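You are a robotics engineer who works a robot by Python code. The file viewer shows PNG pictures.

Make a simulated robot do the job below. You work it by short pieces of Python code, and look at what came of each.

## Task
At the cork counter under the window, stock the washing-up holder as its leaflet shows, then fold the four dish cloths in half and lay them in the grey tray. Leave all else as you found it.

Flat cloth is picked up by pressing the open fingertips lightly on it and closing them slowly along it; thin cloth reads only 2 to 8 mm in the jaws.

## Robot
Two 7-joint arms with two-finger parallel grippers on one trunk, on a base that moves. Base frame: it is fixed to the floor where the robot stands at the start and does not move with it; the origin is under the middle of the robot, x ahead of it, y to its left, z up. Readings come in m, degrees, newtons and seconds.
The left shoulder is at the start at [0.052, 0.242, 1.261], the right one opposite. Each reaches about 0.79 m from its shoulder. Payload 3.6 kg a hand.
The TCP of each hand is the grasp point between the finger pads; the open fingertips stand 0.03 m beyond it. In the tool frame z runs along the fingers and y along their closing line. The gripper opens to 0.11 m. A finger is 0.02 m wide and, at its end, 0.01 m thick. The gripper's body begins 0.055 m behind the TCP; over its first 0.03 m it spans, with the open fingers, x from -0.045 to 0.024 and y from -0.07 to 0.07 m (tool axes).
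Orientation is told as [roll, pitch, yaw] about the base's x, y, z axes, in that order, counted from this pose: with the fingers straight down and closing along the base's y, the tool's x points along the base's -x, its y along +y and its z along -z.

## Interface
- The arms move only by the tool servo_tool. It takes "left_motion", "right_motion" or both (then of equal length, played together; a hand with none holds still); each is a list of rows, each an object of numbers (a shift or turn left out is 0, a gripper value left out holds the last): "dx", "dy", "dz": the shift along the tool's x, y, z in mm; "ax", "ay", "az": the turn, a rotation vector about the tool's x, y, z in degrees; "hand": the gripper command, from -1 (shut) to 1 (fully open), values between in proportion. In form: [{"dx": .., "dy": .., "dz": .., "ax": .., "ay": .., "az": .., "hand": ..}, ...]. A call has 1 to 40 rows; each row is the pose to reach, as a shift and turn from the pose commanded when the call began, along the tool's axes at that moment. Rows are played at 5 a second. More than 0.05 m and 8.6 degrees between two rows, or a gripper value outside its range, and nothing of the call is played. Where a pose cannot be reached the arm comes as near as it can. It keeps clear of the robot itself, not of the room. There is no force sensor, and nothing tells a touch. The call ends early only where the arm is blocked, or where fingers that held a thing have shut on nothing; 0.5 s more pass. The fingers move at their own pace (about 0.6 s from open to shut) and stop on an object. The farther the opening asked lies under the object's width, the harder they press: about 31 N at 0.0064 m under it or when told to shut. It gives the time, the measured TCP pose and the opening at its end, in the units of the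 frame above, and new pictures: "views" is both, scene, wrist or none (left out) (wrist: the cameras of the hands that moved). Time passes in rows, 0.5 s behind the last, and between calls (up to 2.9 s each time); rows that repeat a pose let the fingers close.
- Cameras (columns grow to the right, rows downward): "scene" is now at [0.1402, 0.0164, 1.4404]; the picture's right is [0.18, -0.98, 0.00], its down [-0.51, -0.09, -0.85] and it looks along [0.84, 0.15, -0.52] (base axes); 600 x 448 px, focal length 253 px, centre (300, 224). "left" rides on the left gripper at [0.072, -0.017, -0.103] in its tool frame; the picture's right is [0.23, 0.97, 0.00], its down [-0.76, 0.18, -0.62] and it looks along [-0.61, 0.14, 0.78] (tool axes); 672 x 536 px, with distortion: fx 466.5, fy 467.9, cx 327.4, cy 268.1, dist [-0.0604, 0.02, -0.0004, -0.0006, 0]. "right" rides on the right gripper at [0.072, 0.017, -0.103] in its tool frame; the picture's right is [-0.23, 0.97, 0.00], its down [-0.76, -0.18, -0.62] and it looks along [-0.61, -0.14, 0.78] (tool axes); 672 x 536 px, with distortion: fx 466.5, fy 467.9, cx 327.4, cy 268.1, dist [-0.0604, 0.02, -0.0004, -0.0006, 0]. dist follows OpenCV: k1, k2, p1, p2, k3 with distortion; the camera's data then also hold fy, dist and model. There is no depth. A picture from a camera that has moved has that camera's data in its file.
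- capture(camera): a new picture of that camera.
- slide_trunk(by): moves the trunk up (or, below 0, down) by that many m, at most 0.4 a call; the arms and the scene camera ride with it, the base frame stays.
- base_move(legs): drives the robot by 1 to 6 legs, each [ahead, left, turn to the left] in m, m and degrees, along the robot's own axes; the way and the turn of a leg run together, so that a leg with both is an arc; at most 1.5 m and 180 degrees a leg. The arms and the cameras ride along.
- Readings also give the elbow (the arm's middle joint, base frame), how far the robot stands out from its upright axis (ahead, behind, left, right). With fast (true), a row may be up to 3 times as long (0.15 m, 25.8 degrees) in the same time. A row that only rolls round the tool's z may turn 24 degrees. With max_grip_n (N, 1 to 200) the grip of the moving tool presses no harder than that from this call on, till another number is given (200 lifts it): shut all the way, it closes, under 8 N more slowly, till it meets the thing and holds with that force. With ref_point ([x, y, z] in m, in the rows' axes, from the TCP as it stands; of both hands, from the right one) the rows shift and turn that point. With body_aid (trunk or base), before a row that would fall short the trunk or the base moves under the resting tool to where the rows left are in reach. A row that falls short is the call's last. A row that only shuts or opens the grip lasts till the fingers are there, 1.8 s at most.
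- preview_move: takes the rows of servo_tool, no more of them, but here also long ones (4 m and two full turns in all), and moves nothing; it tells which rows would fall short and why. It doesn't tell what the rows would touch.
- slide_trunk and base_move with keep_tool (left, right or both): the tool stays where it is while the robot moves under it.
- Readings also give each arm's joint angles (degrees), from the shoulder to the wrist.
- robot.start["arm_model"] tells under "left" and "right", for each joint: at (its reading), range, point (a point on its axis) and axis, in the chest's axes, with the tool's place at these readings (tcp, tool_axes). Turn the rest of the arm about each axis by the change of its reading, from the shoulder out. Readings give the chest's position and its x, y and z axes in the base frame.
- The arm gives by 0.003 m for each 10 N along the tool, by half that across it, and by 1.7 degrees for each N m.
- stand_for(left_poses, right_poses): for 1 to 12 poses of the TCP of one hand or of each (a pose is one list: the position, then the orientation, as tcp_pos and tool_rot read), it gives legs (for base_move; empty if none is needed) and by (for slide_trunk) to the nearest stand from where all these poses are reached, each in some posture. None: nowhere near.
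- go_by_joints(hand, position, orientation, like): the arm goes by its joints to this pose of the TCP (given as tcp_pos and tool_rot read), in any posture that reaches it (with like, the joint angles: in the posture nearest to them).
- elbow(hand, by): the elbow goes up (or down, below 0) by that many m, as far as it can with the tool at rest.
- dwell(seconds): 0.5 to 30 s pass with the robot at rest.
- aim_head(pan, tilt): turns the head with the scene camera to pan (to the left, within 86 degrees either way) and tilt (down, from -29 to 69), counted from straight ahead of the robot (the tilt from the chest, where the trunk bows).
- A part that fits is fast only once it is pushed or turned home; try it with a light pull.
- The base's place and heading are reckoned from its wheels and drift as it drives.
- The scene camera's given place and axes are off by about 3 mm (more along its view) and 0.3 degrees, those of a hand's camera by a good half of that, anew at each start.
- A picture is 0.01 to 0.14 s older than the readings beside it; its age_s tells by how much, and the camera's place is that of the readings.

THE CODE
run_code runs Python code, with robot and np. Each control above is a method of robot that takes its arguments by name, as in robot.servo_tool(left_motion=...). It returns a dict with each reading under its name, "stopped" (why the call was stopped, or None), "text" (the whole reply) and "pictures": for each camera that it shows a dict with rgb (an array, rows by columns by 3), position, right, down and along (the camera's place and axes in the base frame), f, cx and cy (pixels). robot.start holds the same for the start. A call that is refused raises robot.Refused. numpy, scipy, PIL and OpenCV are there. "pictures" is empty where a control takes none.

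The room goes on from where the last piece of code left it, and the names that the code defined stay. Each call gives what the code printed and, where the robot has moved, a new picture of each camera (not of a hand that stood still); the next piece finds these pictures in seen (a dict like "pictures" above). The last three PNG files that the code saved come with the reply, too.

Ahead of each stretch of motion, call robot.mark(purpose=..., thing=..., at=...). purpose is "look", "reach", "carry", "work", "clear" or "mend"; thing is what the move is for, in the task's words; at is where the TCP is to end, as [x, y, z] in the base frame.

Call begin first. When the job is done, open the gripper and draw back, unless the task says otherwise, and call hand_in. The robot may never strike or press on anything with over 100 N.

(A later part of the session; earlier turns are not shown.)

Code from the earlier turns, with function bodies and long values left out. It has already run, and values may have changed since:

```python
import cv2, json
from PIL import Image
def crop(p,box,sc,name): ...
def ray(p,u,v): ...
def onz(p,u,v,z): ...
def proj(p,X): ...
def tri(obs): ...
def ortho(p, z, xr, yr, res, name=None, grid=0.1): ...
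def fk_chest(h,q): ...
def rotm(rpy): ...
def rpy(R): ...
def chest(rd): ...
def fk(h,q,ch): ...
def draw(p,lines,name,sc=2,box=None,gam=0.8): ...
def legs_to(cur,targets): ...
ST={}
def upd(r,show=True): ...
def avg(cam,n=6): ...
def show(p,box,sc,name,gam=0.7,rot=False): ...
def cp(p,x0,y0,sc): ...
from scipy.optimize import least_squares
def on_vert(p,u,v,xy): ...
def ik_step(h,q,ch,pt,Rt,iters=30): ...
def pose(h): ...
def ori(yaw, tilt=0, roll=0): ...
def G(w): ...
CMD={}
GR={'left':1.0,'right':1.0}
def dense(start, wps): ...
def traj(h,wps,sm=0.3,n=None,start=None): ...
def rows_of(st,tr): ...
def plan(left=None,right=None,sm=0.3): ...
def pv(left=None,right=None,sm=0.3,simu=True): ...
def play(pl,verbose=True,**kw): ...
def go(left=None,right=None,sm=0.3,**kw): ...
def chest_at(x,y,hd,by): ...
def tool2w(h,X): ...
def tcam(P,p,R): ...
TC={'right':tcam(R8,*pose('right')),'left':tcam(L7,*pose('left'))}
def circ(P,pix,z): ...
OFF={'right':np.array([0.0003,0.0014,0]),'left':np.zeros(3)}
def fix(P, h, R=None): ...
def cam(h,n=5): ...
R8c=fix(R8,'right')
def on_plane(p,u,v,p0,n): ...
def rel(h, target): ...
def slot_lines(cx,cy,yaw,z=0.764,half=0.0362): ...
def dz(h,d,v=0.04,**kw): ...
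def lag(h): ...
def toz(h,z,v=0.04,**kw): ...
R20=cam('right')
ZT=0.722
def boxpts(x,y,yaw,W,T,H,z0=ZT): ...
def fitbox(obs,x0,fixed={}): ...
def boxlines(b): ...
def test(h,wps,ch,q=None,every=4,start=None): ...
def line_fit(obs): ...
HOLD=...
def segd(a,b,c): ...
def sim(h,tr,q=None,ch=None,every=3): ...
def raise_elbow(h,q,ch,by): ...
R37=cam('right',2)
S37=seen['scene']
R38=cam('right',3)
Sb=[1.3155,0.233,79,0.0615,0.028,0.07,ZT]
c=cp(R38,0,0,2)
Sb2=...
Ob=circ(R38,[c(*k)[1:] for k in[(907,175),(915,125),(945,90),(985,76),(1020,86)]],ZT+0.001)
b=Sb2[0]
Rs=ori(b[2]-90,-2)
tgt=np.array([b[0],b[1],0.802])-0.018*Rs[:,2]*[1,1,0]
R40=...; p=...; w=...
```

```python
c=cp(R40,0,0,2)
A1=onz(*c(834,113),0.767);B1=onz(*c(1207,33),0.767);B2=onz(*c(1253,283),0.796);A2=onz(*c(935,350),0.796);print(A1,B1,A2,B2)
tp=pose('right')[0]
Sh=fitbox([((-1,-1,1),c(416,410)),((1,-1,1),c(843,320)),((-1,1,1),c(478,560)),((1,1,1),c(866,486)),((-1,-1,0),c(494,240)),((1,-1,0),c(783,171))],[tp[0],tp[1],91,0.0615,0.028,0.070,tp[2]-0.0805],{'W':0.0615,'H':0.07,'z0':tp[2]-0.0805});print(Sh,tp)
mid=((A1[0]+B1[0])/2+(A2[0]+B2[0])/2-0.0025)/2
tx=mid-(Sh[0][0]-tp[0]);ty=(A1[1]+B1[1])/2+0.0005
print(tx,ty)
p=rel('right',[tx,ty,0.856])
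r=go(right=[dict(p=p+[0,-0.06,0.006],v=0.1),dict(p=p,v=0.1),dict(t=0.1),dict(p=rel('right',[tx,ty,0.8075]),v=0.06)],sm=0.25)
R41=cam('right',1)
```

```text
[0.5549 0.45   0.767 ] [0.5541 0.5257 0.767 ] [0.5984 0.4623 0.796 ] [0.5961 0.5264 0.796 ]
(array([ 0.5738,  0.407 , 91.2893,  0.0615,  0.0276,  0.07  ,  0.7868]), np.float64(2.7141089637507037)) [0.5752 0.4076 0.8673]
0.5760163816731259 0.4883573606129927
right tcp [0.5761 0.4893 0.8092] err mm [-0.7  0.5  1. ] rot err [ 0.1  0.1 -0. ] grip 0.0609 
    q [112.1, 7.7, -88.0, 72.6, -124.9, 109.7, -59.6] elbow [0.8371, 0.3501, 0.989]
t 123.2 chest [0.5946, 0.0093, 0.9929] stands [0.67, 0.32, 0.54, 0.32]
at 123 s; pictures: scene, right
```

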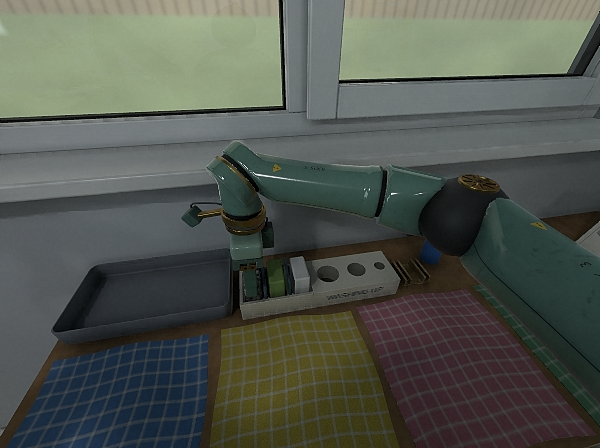

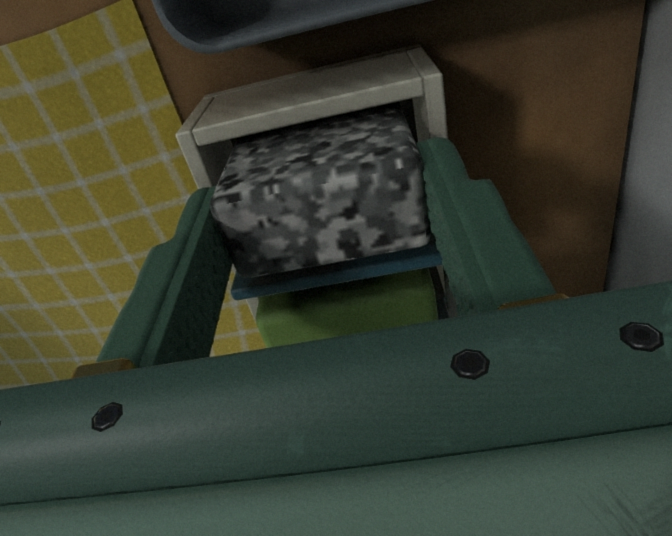

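```python
c=cp(R8c,100,60,2.4)
print('blue base',circ(R8c,[c(*k)[1:] for k in[(62,125),(90,100),(135,91),(190,103),(230,132),(250,163)]],ZT+0.001))
for z in(0.82,0.825,0.83,0.835): print(z,circ(R8c,[c(*k)[1:] for k in[(25,597),(50,620),(95,631),(140,620),(159,598),(125,575),(80,570)]],z))
c=cp(R20,150,0,3)
print('blue base',circ(R20,[c(*k)[1:] for k in[(80,305),(120,268),(190,252),(260,268),(315,305),(340,350)]],ZT+0.001))
show(R37,(380,50,560,330),3.5,'a.png')
show(S37,(410,205,530,280),10,'b.png')
```

```text
blue base (array([1.0008, 0.5321]), np.float64(0.04335459902815521), np.float64(0.00021334266357100895))
0.82 (array([1.0146, 0.5547]), np.float64(0.02610476577179412), np.float64(0.001276195649251471))
0.825 (array([1.0091, 0.5463]), np.float64(0.02489959272009174), np.float64(0.001217277801913259))
0.83 (array([1.0037, 0.538 ]), np.float64(0.023694419668293266), np.float64(0.001158359954555743))
0.835 (array([0.9982, 0.5296]), np.float64(0.0224892466163783), np.float64(0.0010994421071673591))
blue base (array([1.0005, 0.5327]), np.float64(0.04501690375941277), np.float64(0.00017461808076750518))
at 123 s; pictures: a.png, b.png
```

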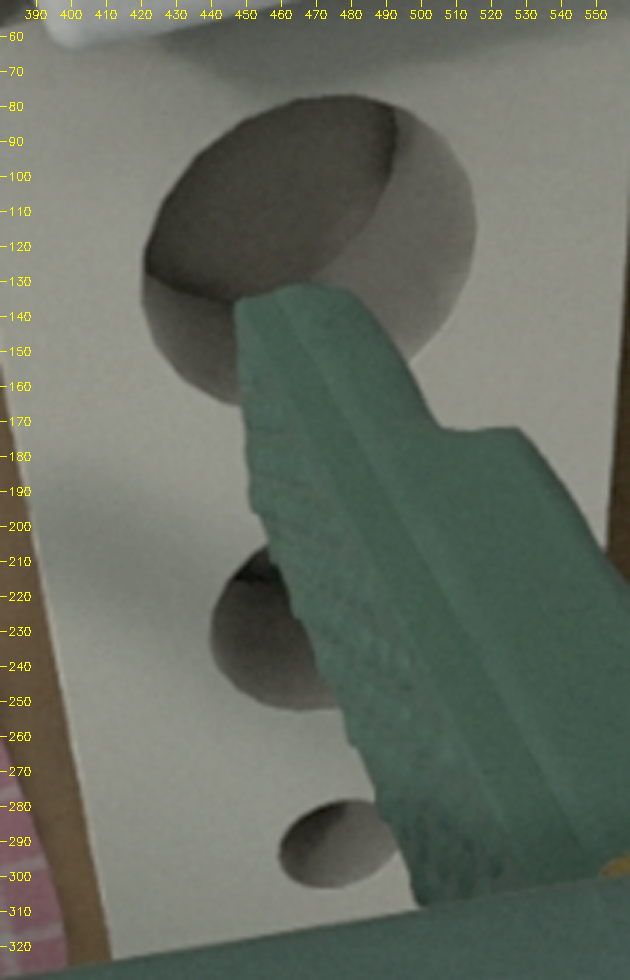

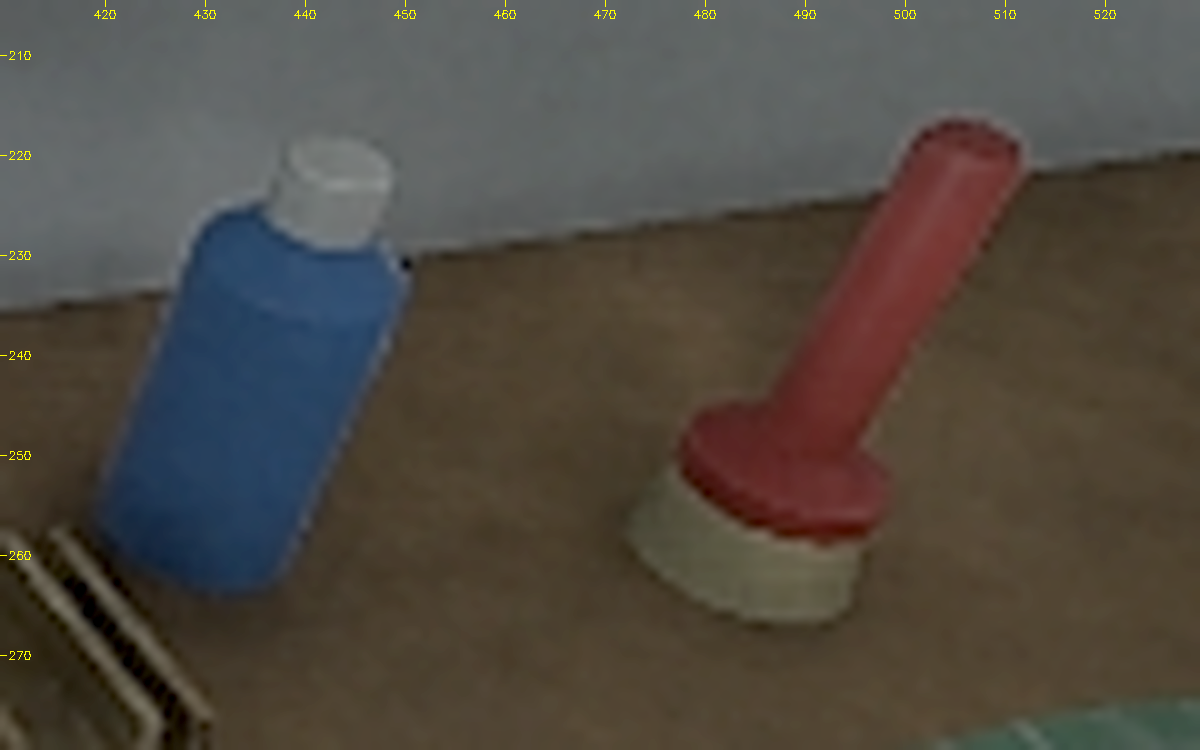

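```python
p=CMD['right'][0].copy()
robot.mark(purpose='clear',thing='steel scourer',at=[0.60,0.46,0.87])
r=go(right=[dict(p=p+[0,0,0.001],g=G(0.08),t=0.35),dict(t=0.2),dict(p=p+[0,0,0.047],v=0.12)],sm=0.2)
robot.mark(purpose='reach',thing='blue bottle',at=[1.0,0.527,0.797])
w=[dict(p=[0.63,0.44,0.88],R=ori(10,0),v=0.16),dict(p=[0.97,0.46,0.87],R=ori(78,26),g=G(0.068),v=0.22),dict(p=[0.995,0.497,0.842],R=ori(80,28),v=0.12)]
pv(right=w)
r=go(right=w)
R42=cam('right',3)
```

```text
right tcp [0.5769 0.4884 0.8549] err mm [ 0.1 -0.4 -0.3] rot err [0.2 0.2 0.1] grip 0.0802 
    q [117.4, 7.6, -87.4, 72.0, -122.3, 113.6, -61.7] elbow [0.837, 0.3479, 1.018]
t 125.0 chest [0.5947, 0.0096, 0.9928] stands [0.67, 0.32, 0.54, 0.32]
right 16 rows
0 p [0.584 0.482 0.859] q [ 118.    9.  -88.   75. -122.  114.  -62.] err 0.000 elb [0.84 0.35 1.02] wr [0.59 0.48 1.05]
3 p [0.657 0.442 0.879] q [ 123.   23.  -89.   95. -121.  117.  -70.] err 0.000 elb [0.92 0.33 1.04] wr [0.65 0.44 1.07]
6 p [0.762 0.448 0.876] q [ 128.   40.  -96.  108. -124.  113.  -94.] err 0.000 elb [1.   0.29 1.06] wr [0.74 0.42 1.06]
9 p [0.866 0.454 0.873] q [ 133.   57. -103.  116. -129.  105. -120.] err 0.000 elb [1.08 0.23 1.05] wr [0.84 0.4  1.05]
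12 p [0.966 0.463 0.867] q [ 135.   74. -107.  116. -131.   93. -150.] err 0.000 elb [1.12 0.15 1.02] wr [0.95 0.38 1.04]
15 p [0.995 0.497 0.842] q [ 131.   74. -108.  108. -130.   82. -154.] err 0.000 elb [1.12 0.16 1.01] wr [0.98 0.41 1.01]
least distance to shelf post 0.296
every row is in reach
right tcp [0.9946 0.4971 0.8412] err mm [-0.4  0.1 -0.8] rot err [ 0.1 -0.  -0.1] grip 0.0683 
    q [129.8, 74.0, -106.6, 108.4, -130.1, 83.1, -154.1] elbow [1.1241, 0.1582, 1.0109]
t 128.8 chest [0.595, 0.0103, 0.9913] stands [0.64, 0.32, 0.54, 0.6]
at 129 s; pictures: scene, right
```

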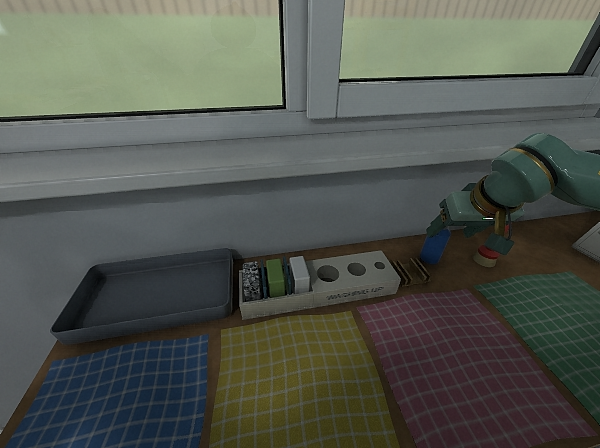

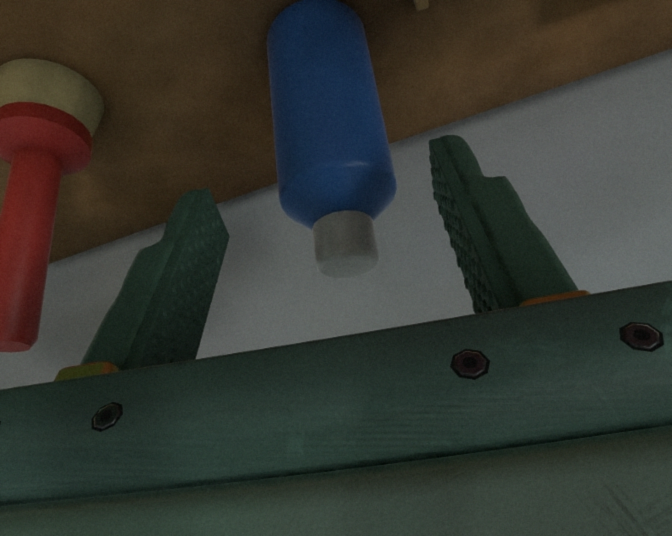

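```python
def ring(x,y,z,d,n=24):
    t=np.linspace(0,2*np.pi,n+1);return np.c_[x+d/2*np.cos(t),y+d/2*np.sin(t),np.full(n+1,z)]
c=cp(R42,0,0,1)
print('cap',tri([(R42,347,263),cp(R8c,100,60,2.4)(92,600)]))
print('brush base',circ(R42,[(0,66),(20,58),(55,63),(85,80),(103,103)],ZT+0.001))
sx=cp(S37,410,205,10)
print('brush base S',circ(S37,[sx(*k)[1:] for k in[(626,530),(660,575),(720,610),(790,625),(845,610)]],ZT+0.001),'blue S',circ(S37,[sx(*k)[1:] for k in[(95,520),(125,565),(180,590),(230,598),(275,585)]],ZT+0.001))
BR=[1.107,0.507]
L=[ring(1.0007,0.532,ZT,0.043),ring(1.0007,0.532,0.803,0.043),ring(1.0007,0.532,0.833,0.023)]
draw(R42,L,'a.png',sc=2.5,box=(0,0,500,380),gam=0.6);
```

```text
cap (array([0.9969, 0.5276, 0.8351]), [0.0008, 0.0008])
brush base (array([1.1253, 0.501 ]), np.float64(0.048068954832385415), np.float64(0.0005032347548054143))
brush base S (array([1.1216, 0.507 ]), np.float64(0.04734859604022784), np.float64(0.0001726442526435168)) blue S (array([0.9948, 0.5361]), np.float64(0.043538507585651046), np.float64(0.0005374112917614256))
at 129 s; pictures: a.png
```

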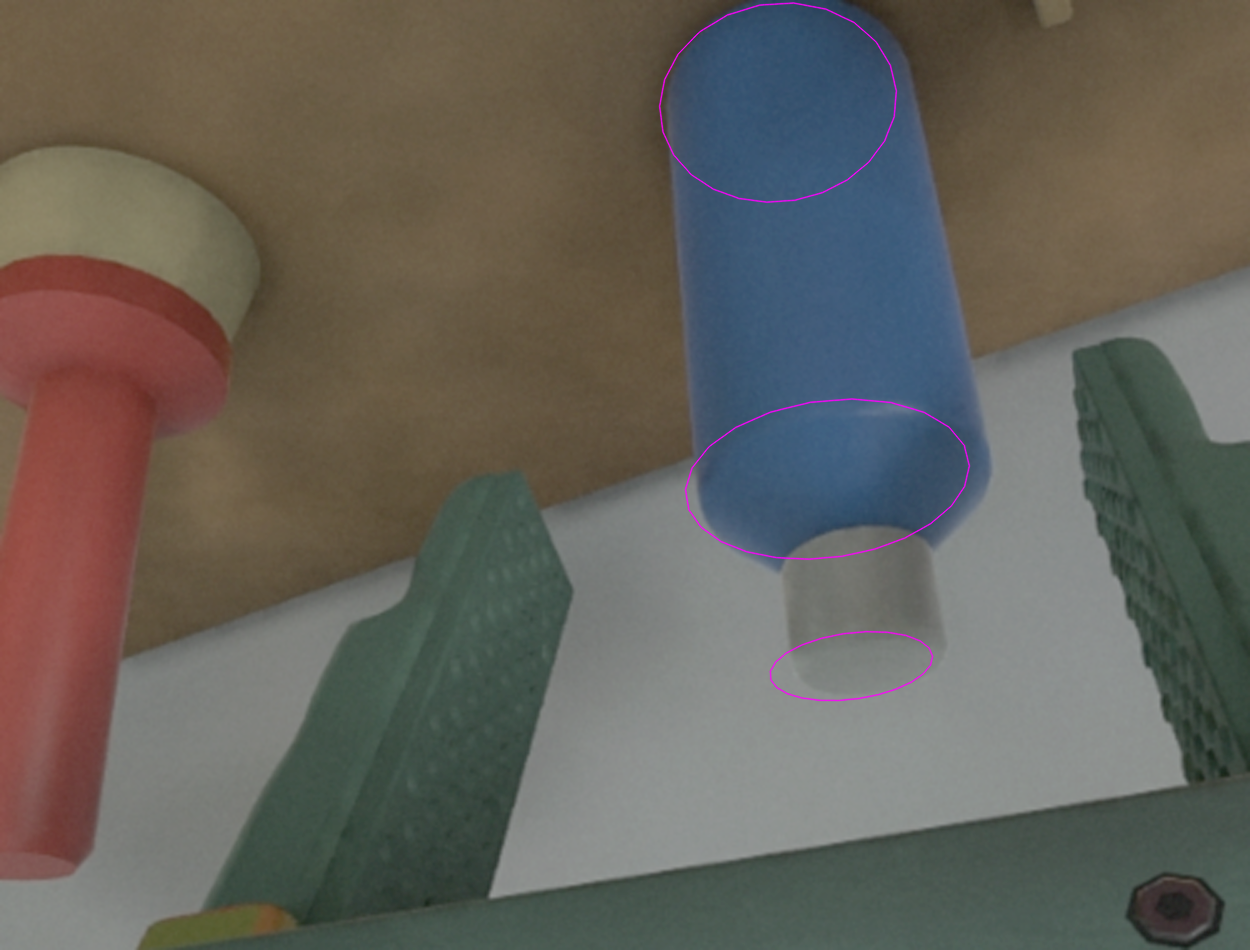

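```python
Rb=ori(80,28)
tgt=np.array([0.998,0.5315,0.789])-0.012*Rb[:,2];print(tgt)
r=go(right=[dict(p=rel('right',tgt-0.025*Rb[:,2]),g=G(0.064),v=0.08),dict(p=rel('right',tgt),v=0.07),dict(t=0.4),dict(g=-1,t=0.4),dict(t=0.3)])
R43=cam('right',1);blue_grip_z=pose('right')[0][2]
if 0.038<ST['right_grip_width']<0.047:
    robot.mark(purpose='carry',thing='blue bottle',at=[0.728,0.484,0.806])
    p=CMD['right'][0].copy()
    w=[dict(p=p+[0,-0.004,0.04],v=0.1),dict(p=[0.96,0.495,0.868],v=0.15),dict(p=[0.765,0.462,0.866],R=ori(88,28),v=0.2),dict(p=[0.755,0.46,0.864],v=0.1)]
    r=go(right=w)
    R44=cam('right',3)
    draw(R44,[ring(0.728,0.49,0.767,0.0466),ring(0.7915,0.4905,0.767,0.038)]+HOLD,'a.png',sc=2.3,box=(100,0,672,340),gam=0.6);
```

```text
[0.997  0.526  0.7996]
right tcp [0.9973 0.5256 0.8001] err mm [-0.1 -0.3 -0.3] rot err [ 0.1 -0.1 -0.1] grip 0.0432 
    q [123.1, 69.6, -106.9, 101.4, -129.6, 74.8, -151.3] elbow [1.1129, 0.182, 1.002]
t 132.3 chest [0.595, 0.0104, 0.9913] stands [0.66, 0.32, 0.54, 0.59]
right tcp [0.7538 0.4579 0.8686] err mm [-1.2 -2.1  4.6] rot err [ 0.5 -0.3 -0.1] grip 0.0428 
    q [130.1, 44.1, -101.3, 121.3, -135.7, 96.6, -126.1] elbow [1.0241, 0.2771, 1.057]
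t 135.0 chest [0.595, 0.009, 0.9927] stands [0.6, 0.32, 0.54, 0.5]
at 135 s; pictures: scene, right, a.png
```

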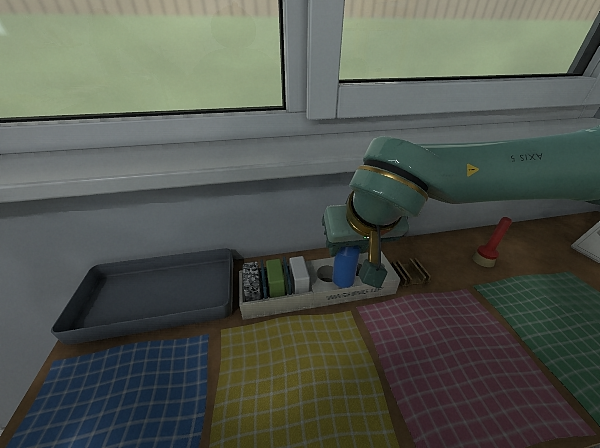

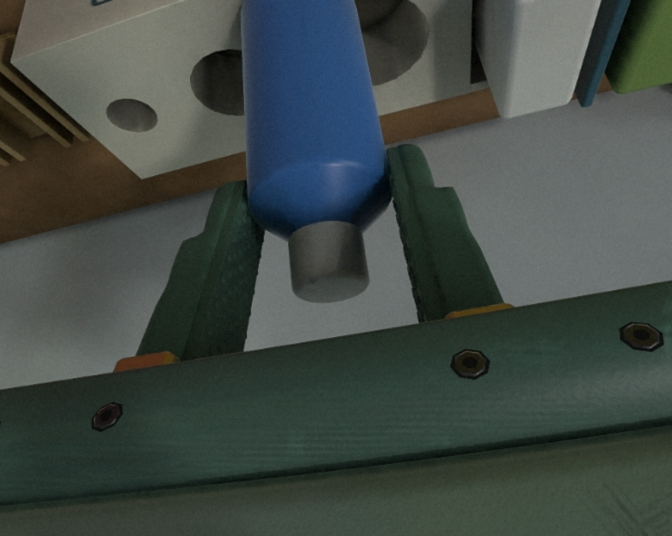

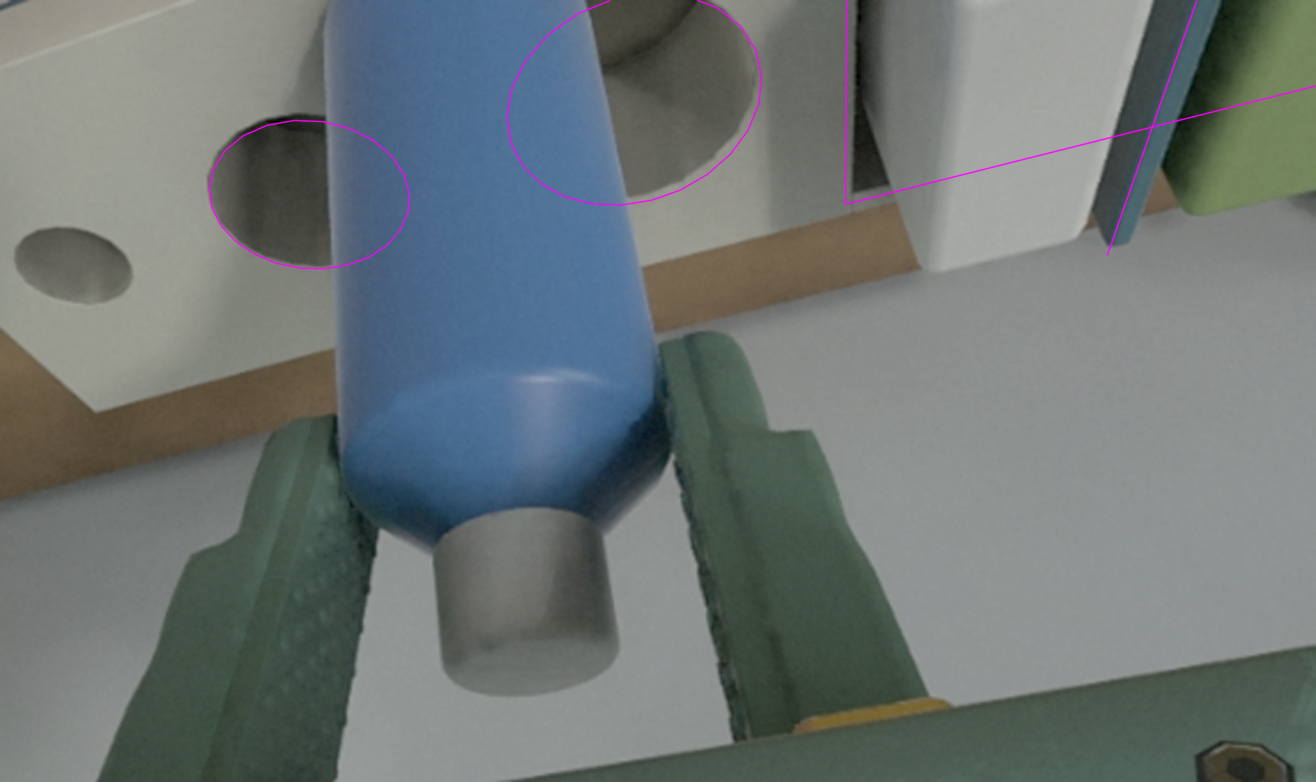

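```python
def tcp_from_cam(P,h,fixed=True):
    T=TC[h];M=np.c_[P['right'],P['down'],P['along']]@np.linalg.inv(np.c_[T['right'],T['down'],T['along']])
    return P['position']-M@(T['position']+(OFF[h] if fixed else 0)),M
Rn=cam('right',1)
for P in(R43,R44,Rn):
    p_,M=tcp_from_cam(P,'right');print(p_,rpy(M),P['tcp'][0])
c=cp(Rn,100,0,2.3)
c=cp(R44,100,0,2.3)
for z in (0.765,0.767,0.769):
  print(z,'big',circ(R44,[c(*k)[1:] for k in[(632,198),(680,182),(730,145),(757,95),(752,45),(710,5)]],z),'small',circ(R44,[c(*k)[1:] for k in[(15,255),(55,226),(110,240),(133,275),(95,304),(40,290)]],z),'BR',onz(*c(96,411),z))
im1=show(R43,(220,0,420,320),3,None);im2=show(Rn,(220,0,420,320),3,None)
Image.fromarray(np.hstack([im1,im2])).save('a.png')
```

```text
[0.9973 0.5254 0.8002] [ -0.1108 -28.087   79.9785] [0.9973 0.5256 0.8001]
[0.7536 0.4578 0.869 ] [ -0.3151 -28.5069  88.0478] [0.7538 0.4579 0.8686]
[0.7536 0.4578 0.869 ] [ -0.3151 -28.5069  88.0478] [0.7538 0.4579 0.8686]
0.765 big (array([0.7277, 0.491 ]), np.float64(0.045566666057584276), np.float64(0.00027180287785456836)) small (array([0.8442, 0.4922]), np.float64(0.022792589926671318), np.float64(0.00019506756783319382)) BR [0.8692 0.5371 0.765 ]
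0.767 big (array([0.7278, 0.4891]), np.float64(0.044999387148996116), np.float64(0.0002684190876179812)) small (array([0.8428, 0.4904]), np.float64(0.022508835229367596), np.float64(0.00019263908823106794)) BR [0.8674 0.5347 0.767 ]
0.769 big (array([0.7278, 0.4873]), np.float64(0.04443210824036817), np.float64(0.0002650352973643348)) small (array([0.8414, 0.4885]), np.float64(0.022225080532025834), np.float64(0.00019021060866166936)) BR [0.8657 0.5323 0.769 ]
at 135 s; pictures: a.png
```

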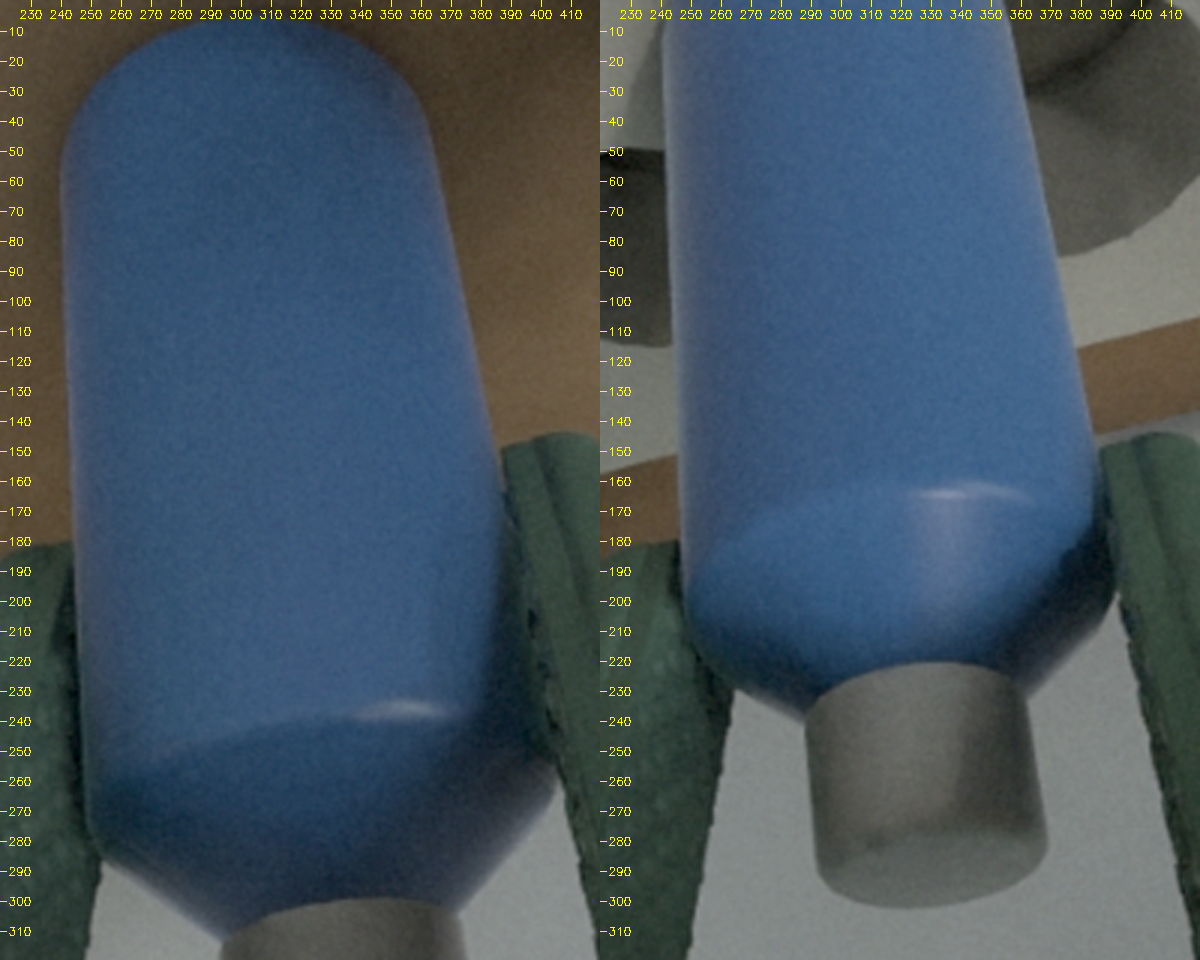

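```python
def shut(h,n=2,g=-1,**kw):
    r=robot.servo_tool(**{h+'_motion':[dict(hand=g)]*n},**kw);upd(r,False);GR[h]=g
    print('shut',h,r[h+'_grip_width'],r['time'],r['stopped']);return r
robot.mark(purpose='mend',thing='blue bottle',at=[0.735,0.48,0.88])
p=CMD['right'][0].copy()
r=go(right=[dict(p=p+[0,0,0.014],v=0.05),dict(p=[0.742,0.472,0.881],v=0.05)],sm=0.25)
R45=cam('right',4)
show(R45,(200,0,460,320),3.4,'a.png',gam=0.6)
```

```text
right tcp [0.7419 0.4715 0.8816] err mm [-0.1 -0.5  0.6] rot err [ 0.1  0.1 -0.2] grip 0.0428 
    q [130.9, 41.4, -100.2, 117.0, -133.4, 96.8, -128.0] elbow [1.0119, 0.2841, 1.063]
t 136.3 chest [0.595, 0.01, 0.9921] stands [0.62, 0.32, 0.54, 0.49]
at 136 s; pictures: scene, right, a.png
```

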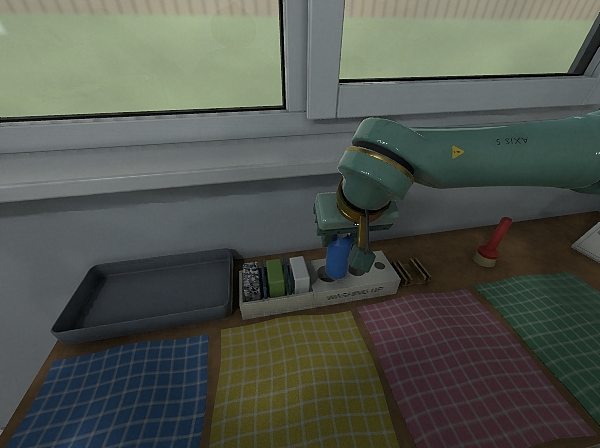

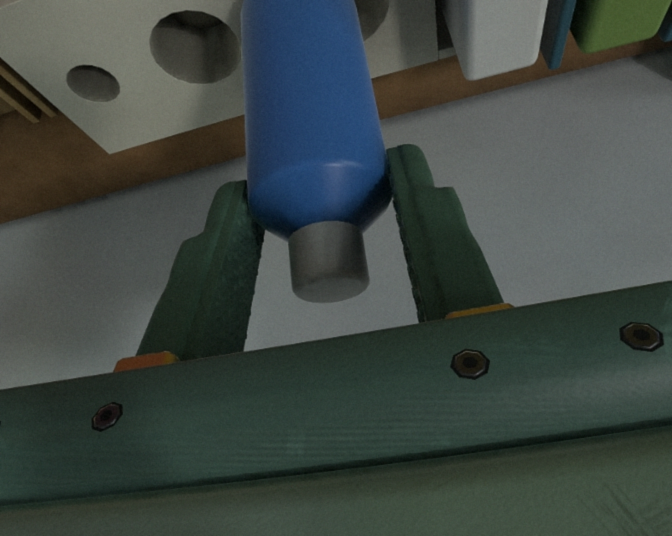

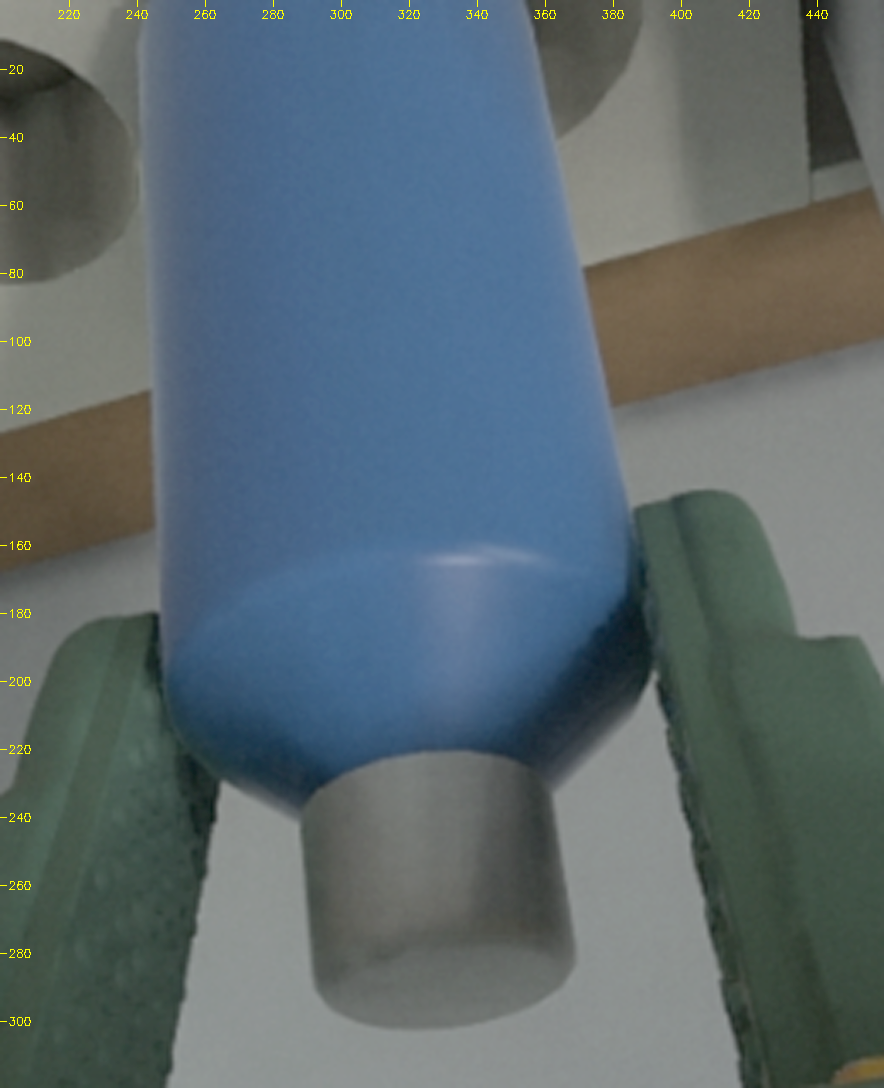

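```python
def edge_u(P,v,u0,half=5):
    im=cv2.GaussianBlur(P['rgb'].astype(np.float32),(1,5),0)[v]
    seg=im[int(u0)-half:int(u0)+half+1]
    ch=seg[:,2]/seg.sum(1)
    g=np.abs(np.gradient(seg,axis=0)).sum(1);k=int(np.argmax(g[1:-1]))+1
    d=(g[k-1]-g[k+1])/(2*(g[k-1]-2*g[k]+g[k+1])+1e-9)
    return int(u0)-half+k+d
def axis_fit(P,pts,r_,rings=(),x0=None,zref=0.8,fixv=False):
    # axis: passes (x,y,zref), direction (a,b,1)
    rays=[ray(P,u,v) for u,v in pts]
    def res(v):
        A=np.array([v[0],v[1],zref]);D=np.array([0,0,1.]) if fixv else np.array([v[2],v[3],1.]);D/=np.linalg.norm(D)
        rr=v[2] if fixv else r_
        out=[]
        for o,d in rays:
            n=np.cross(d,D);n/=np.linalg.norm(n);out.append((abs((o-A)@n)-rr)*1000)
        return out
    o=least_squares(res,x0,x_scale=0.01);return o.x,np.abs(o.fun).max()
pl=[(edge_u(R45,v,np.interp(v,[10,200],[241,248]),3),v) for v in (82,90,100,108,120,130,140,150,165,175)]
pr=[(edge_u(R45,v,np.interp(v,[10,150],[357,385]),3),v) for v in (10,20,30,50,60,70,85,95,105,125,135,145)]
print(np.round(pl,1).tolist(),np.round(pr,1).tolist())
tp=pose('right')[0]
for r_ in(0.0215,0.022):
    f,e=axis_fit(R45,pl+pr+[(240.3,10)],r_,x0=[tp[0],tp[1]+0.006,0,0],zref=0.85);print(r_,f[:2]-tp[:2],np.degrees(f[2:]),e)
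ql=[(edge_u(R43,v,np.interp(v,[55,270],[240,249]),3),v) for v in range(70,175,12)]
qr=[(edge_u(R43,v,np.interp(v,[45,140],[362,383]),3),v) for v in range(55,140,10)]
t43=R43['tcp'][0]
for r_ in(0.0215,0.022):
    f,e=axis_fit(R43,ql+qr,r_,x0=[t43[0],t43[1]+0.006,0,0],zref=0.77);print('R43',r_,f[:2]-t43[:2],np.degrees(f[2:]),e)
# shoulder and cap rings, bottle assumed upright
for dy in(0.002,0.006,0.010):
    o=on_vert(R45,330,288,tp[:2]+[0,dy]);sh=on_vert(R45,318,162,tp[:2]+[0,dy-0.0217]);print(dy,'cap top z',o[2]-tp[2],'shoulder z',sh[2]-tp[2])
print('R43 shoulder',on_vert(R43,330,240,np.array([0.998,0.5315])-0.0217*np.array([0.17,0.98]))[2],'R42 cap',on_vert(R42,347,263,[0.998,0.5315])[2],'R42 sh',on_vert(R42,335,164,np.array([0.998,0.5315])-0.0217*np.array([0.17,0.98]))[2])
```

```text
[[245.1, 82.0], [244.9, 90.0], [245.3, 100.0], [245.6, 108.0], [244.0, 120.0], [244.1, 130.0], [244.7, 140.0], [245.0, 150.0], [247.0, 165.0], [246.8, 175.0]] [[356.8, 10.0], [358.8, 20.0], [360.8, 30.0], [364.0, 50.0], [366.1, 60.0], [368.1, 70.0], [372.0, 85.0], [374.0, 95.0], [376.1, 105.0], [379.8, 125.0], [381.3, 135.0], [383.7, 145.0]]
0.0215 [-0.0004  0.0049] [ 0.0811 -0.666 ] 0.47168294461656657
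0.022 [0.0001 0.0076] [ 0.0811 -0.666 ] 0.48265216936528577
R43 0.0215 [-0.0001  0.0019] [-0.1566  0.2026] 0.0961400063123688
R43 0.022 [0.0007 0.0044] [-0.1566  0.2026] 0.0983758203658841
0.002 cap top z 0.012194440613994328 shoulder z -0.013216268081153948
0.006 cap top z 0.010663660024848753 shoulder z -0.01613763012709568
0.01 cap top z 0.009132879435703178 shoulder z -0.019058992173037415
R43 shoulder 0.8066977068902578 R42 cap 0.8324660705193588 R42 sh 0.8059907831656901
at 136 s; pictures: none, as the robot has not moved
```

```python
robot.mark(purpose='carry',thing='blue bottle',at=[0.7277,0.4815,0.829])
p=rel('right',[0.7277,0.4815,0.874])
r=go(right=[dict(p=p+[0,0,0.003],R=ori(88,28.2),v=0.05),dict(p=p,v=0.03),dict(p=p+[0,0,-0.013],v=0.025)],sm=0.25)
R46=cam('right',2)
draw(R46,[ring(0.7278,0.4895,0.7665,0.046),ring(0.7915,0.490,0.7665,0.038)],'a.png',sc=2.3,box=(100,0,672,340),gam=0.6);
```

```text
right tcp [0.7277 0.4818 0.8607] err mm [-0.1 -0.2  0.3] rot err [-0.  -0.1 -0.1] grip 0.0428 
    q [128.1, 38.2, -101.2, 114.5, -135.5, 95.0, -125.8] elbow [0.997, 0.297, 1.054]
t 138.0 chest [0.5951, 0.0099, 0.9921] stands [0.62, 0.32, 0.54, 0.48]
at 138 s; pictures: scene, right, a.png
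```

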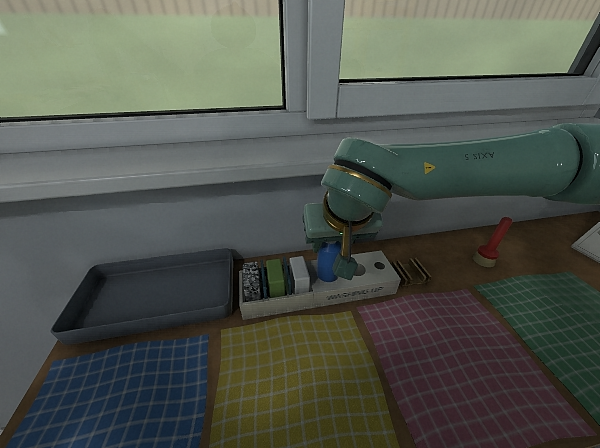

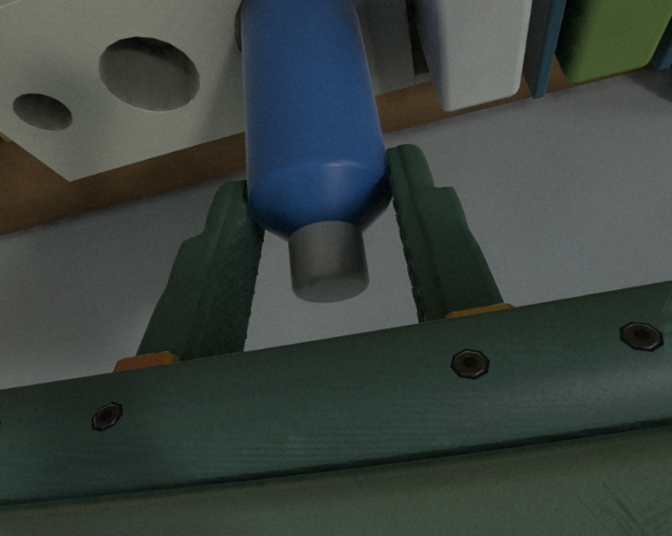

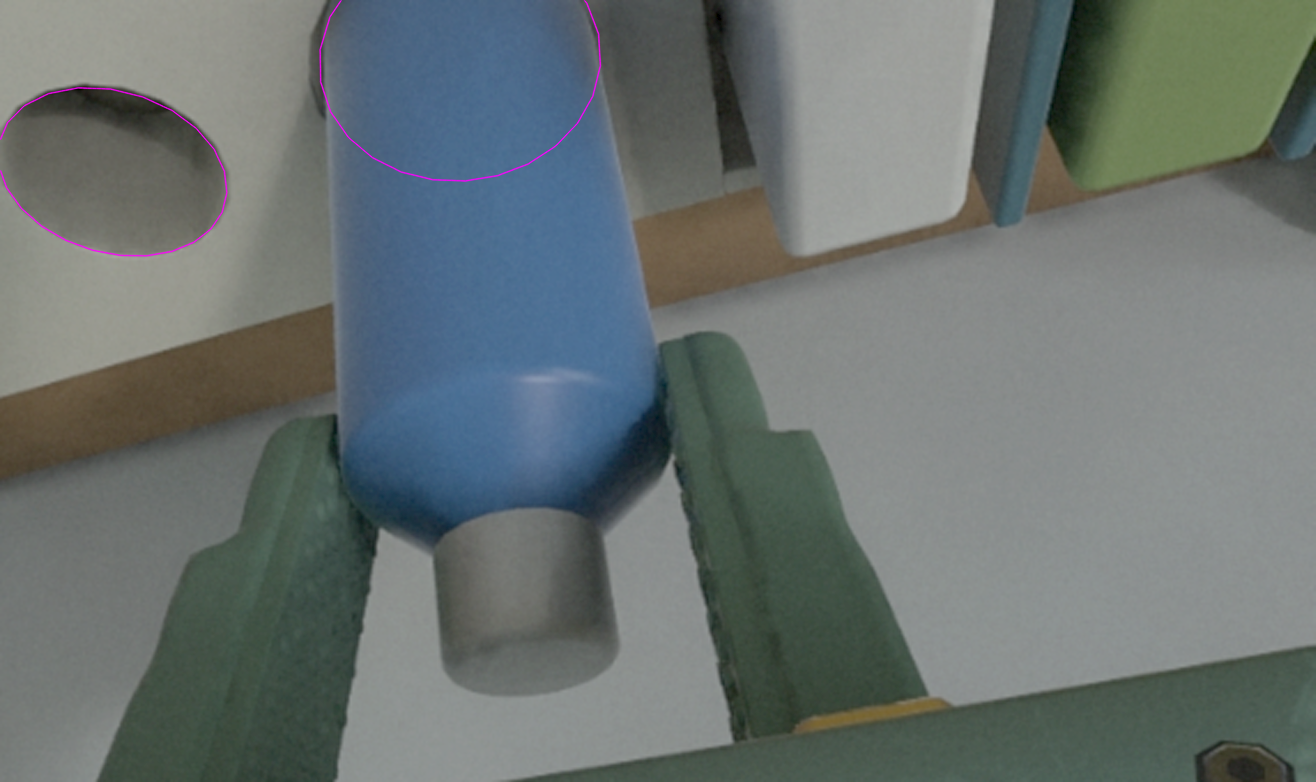

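```python
p=rel('right',[0.7285,0.4818,0.8275])
r=go(right=[dict(p=p+[0,0,0.005],v=0.06),dict(p=p,v=0.025)],sm=0.2)
R47=cam('right',1)
q,e=test('right',[dict(p=p+[0,-0.02,0.04],v=0.1),dict(p=[0.80,0.42,0.89],v=0.18),dict(p=[1.2,0.33,0.885],R=ori(5,15),v=0.23),dict(p=[1.305,0.315,0.855],R=ori(-3,15),v=0.15),dict(p=[1.32,0.3158,0.80])],chest(ST),every=5)
q,e=test('right',[dict(p=[1.31,0.316,0.87]),dict(p=[0.83,0.45,0.87],R=ori(70,15)),dict(p=[0.79,0.487,0.86]),dict(p=[0.79,0.487,0.805])],chest(ST),q,start=e,every=5)
```

```text
right tcp [0.7282 0.4817 0.8297] err mm [-0.4 -0.3  2.5] rot err [ 0.3  0.1 -0.1] grip 0.0428 
    q [124.5, 38.3, -102.9, 115.3, -139.2, 92.3, -122.6] elbow [0.9971, 0.2999, 1.0371]
t 139.2 chest [0.5949, 0.0095, 0.9924] stands [0.62, 0.32, 0.54, 0.48]
0 p [0.729 0.479 0.833] q [ 125.   38. -103.  116. -139.   93. -123.] err 0.000 elb [1.   0.3  1.04] wr [0.73 0.39 1.  ]
5 p [0.816 0.417 0.889] q [ 136.   58. -102.  131. -133.  100. -129.] err 0.000 elb [1.08 0.22 1.06] wr [0.81 0.33 1.06]
10 p [0.991 0.377 0.888] q [ 144.   83. -107.  128. -140.  118. -133.] err 0.000 elb [1.14 0.11 1.01] wr [0.95 0.32 1.06]
15 p [1.167 0.338 0.885] q [ 145.   95. -106.  106. -156.  136. -145.] err 0.000 elb [1.15 0.05 0.98] wr [1.12 0.32 1.07]
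20 p [1.306 0.316 0.843] q [ 146.   95. -113.   76. -151.  119. -146.] err 0.000 elb [1.15 0.05 0.98] wr [1.26 0.32 1.03]
22 p [1.32  0.316 0.8  ] q [ 145.   95. -120.   73. -142.  107. -140.] err 0.000 elb [1.15 0.06 0.97] wr [1.27 0.32 0.98]
least distance to shelf post 0.192
0 p [1.318 0.316 0.813] q [ 146.   95. -118.   73. -144.  110. -142.] err 0.000 elb [1.15 0.06 0.97] wr [1.27 0.32 1.  ]
5 p [1.182 0.352 0.87 ] q [ 148.   94. -112.  100. -151.  128. -147.] err 0.000 elb [1.15 0.06 0.98] wr [1.13 0.34 1.05]
10 p [0.995 0.404 0.87 ] q [ 144.   77. -114.  118. -132.  114. -132.] err 0.000 elb [1.13 0.14 1.03] wr [0.96 0.37 1.05]
15 p [0.813 0.466 0.866] q [ 134.   47. -106.  110. -122.  101. -127.] err 0.000 elb [1.04 0.26 1.07] wr [0.8  0.42 1.05]
18 p [0.79  0.487 0.805] q [ 125.   42. -107.  106. -126.   94. -122.] err 0.000 elb [1.01 0.29 1.04] wr [0.77 0.44 0.99]
least distance to shelf post 0.197
at 139 s; pictures: scene, right
```

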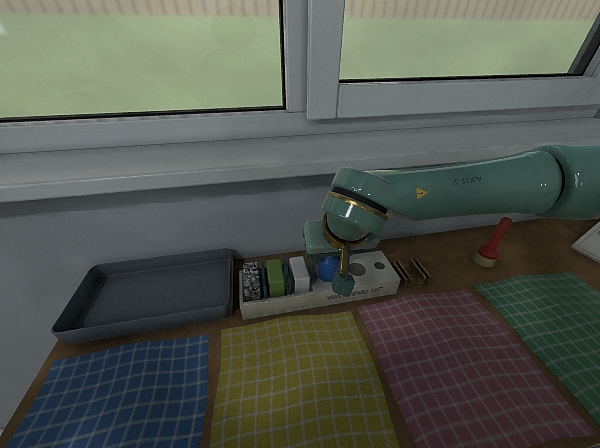

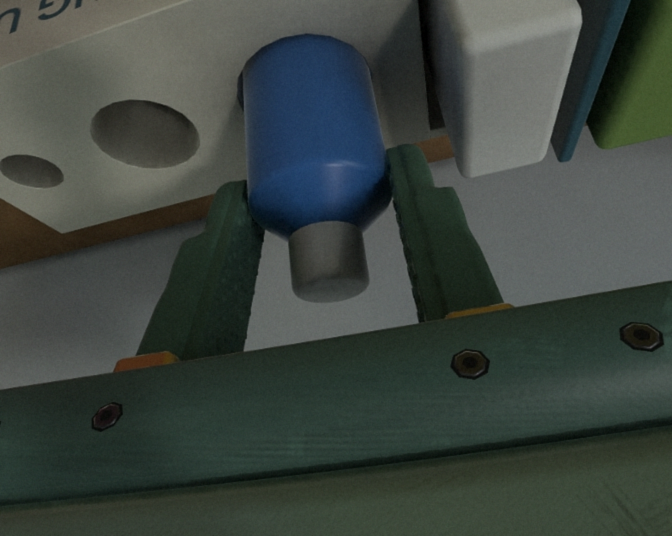

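```python
p=CMD['right'][0].copy()
robot.mark(purpose='clear',thing='blue bottle',at=[0.73,0.455,0.875])
r=go(right=[dict(p=p+[0,0,0.002],g=G(0.058),t=0.3),dict(t=0.3),dict(p=p+[0,-0.026,0.048],v=0.12)],sm=0.2)
robot.mark(purpose='reach',thing='orange bottle',at=[1.32,0.316,0.799])
w=[dict(p=[0.80,0.42,0.89],R=ori(78,26),v=0.18),dict(p=[1.2,0.33,0.885],R=ori(3,15),g=G(0.06),v=0.23),dict(p=[1.302,0.316,0.853],R=ori(-3,15),v=0.15)]
r=go(right=w)
R48=cam('right',3)
draw(R48,[ring(1.3227,0.3158,ZT,0.035),ring(1.3227,0.3158,0.80,0.035),ring(1.3227,0.3158,0.827,0.023)],'a.png',sc=2.5,box=(100,0,600,380),gam=0.6);
```

```text
right tcp [0.7283 0.4554 0.875 ] err mm [-0.3 -0.6 -0.2] rot err [ 0.2  0.2 -0.1] grip 0.0578 
    q [130.7, 39.8, -100.5, 120.2, -134.8, 97.7, -123.5] elbow [1.004, 0.289, 1.0641]
t 141.3 chest [0.595, 0.01, 0.9921] stands [0.6, 0.32, 0.54, 0.48]
right tcp [1.302  0.3146 0.8539] err mm [ 0.  -1.4  0.9] rot err [ 0.1  0.3 -0.1] grip 0.0609 
    q [135.3, 94.8, -100.8, 77.1, -151.1, 121.6, -147.1] elbow [1.1492, 0.0528, 0.9811]
t 145.4 chest [0.5951, 0.0097, 0.9922] stands [0.48, 0.32, 0.54, 0.75]
at 145 s; pictures: scene, right, a.png
```

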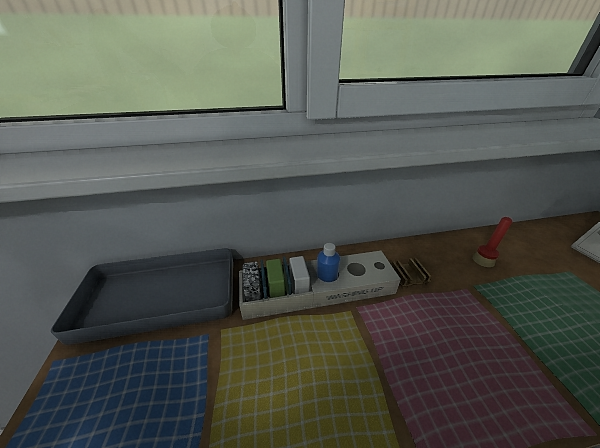

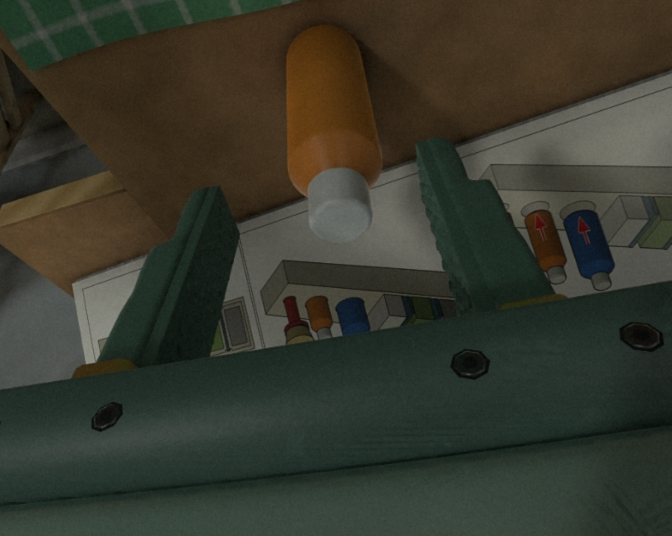

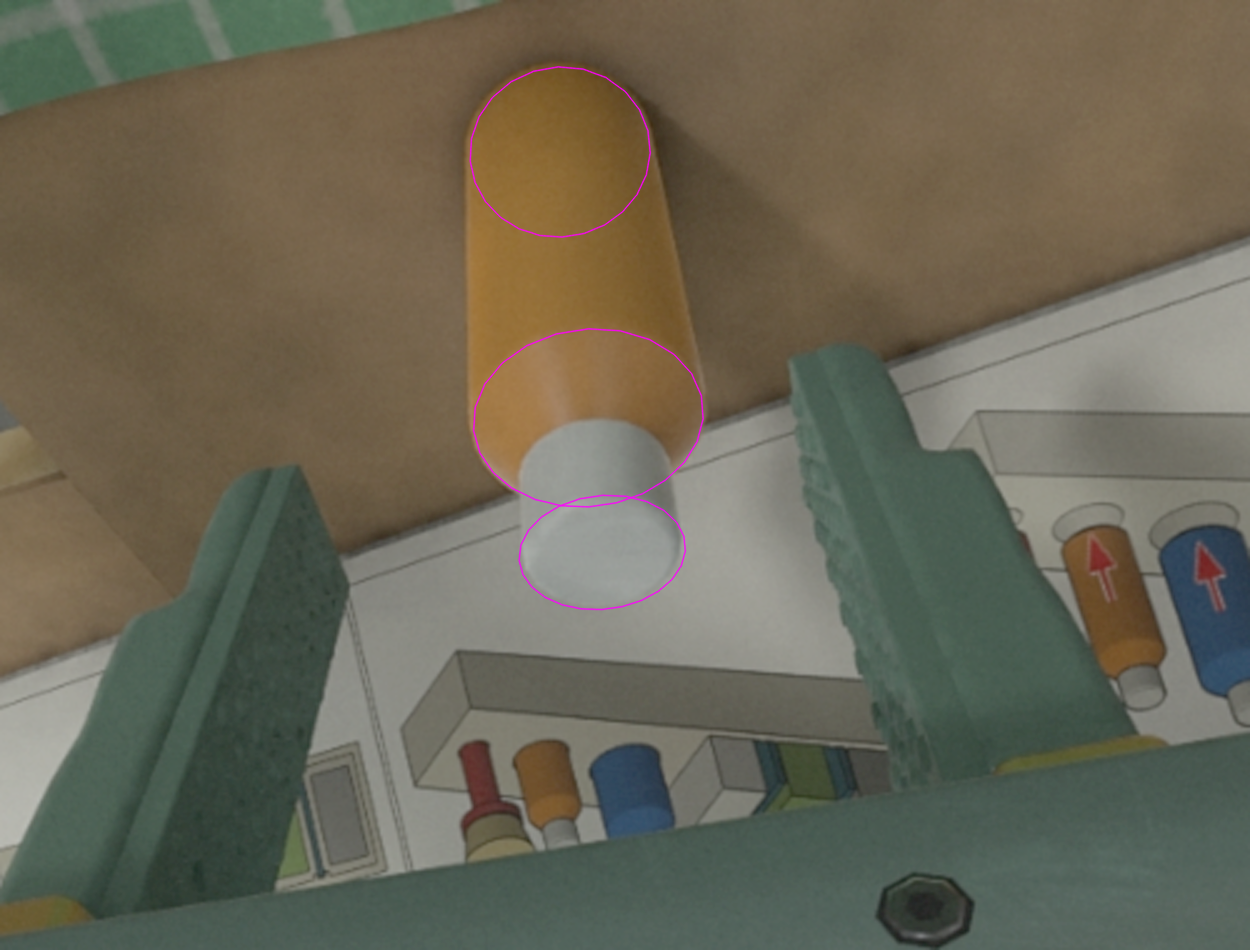

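```python
def grasp(left=None,right=None,sm=0.3,g=-1,n=2,settle=1,**kw):
    pl=plan(left,right,sm)
    for h,(st,tr) in pl.items():
        tr+= [tr[-1]]*settle+[(tr[-1][0],tr[-1][1],g)]*n
    return play(pl,**kw)
Ro=ori(-3,15)
OC=np.array([1.3225,0.3155,0.787]);tgt=OC-0.012*Ro[:,2];print(tgt)
r=grasp(right=[dict(p=rel('right',tgt-0.028*Ro[:,2]),g=G(0.054),v=0.08),dict(p=rel('right',tgt),v=0.07)])
R49=cam('right',2)
```

```text
[1.3194 0.3157 0.7986]
right tcp [1.3189 0.316  0.7983] err mm [-0.5 -1.1  0.6] rot err [ 0.2 -0.  -0.1] grip 0.035 
    q [130.2, 94.4, -106.9, 73.1, -139.1, 104.9, -138.6] elbow [1.1491, 0.0549, 0.978]
t 147.9 chest [0.5951, 0.0097, 0.9922] stands [0.48, 0.32, 0.54, 0.76]
at 148 s; pictures: scene, right
```

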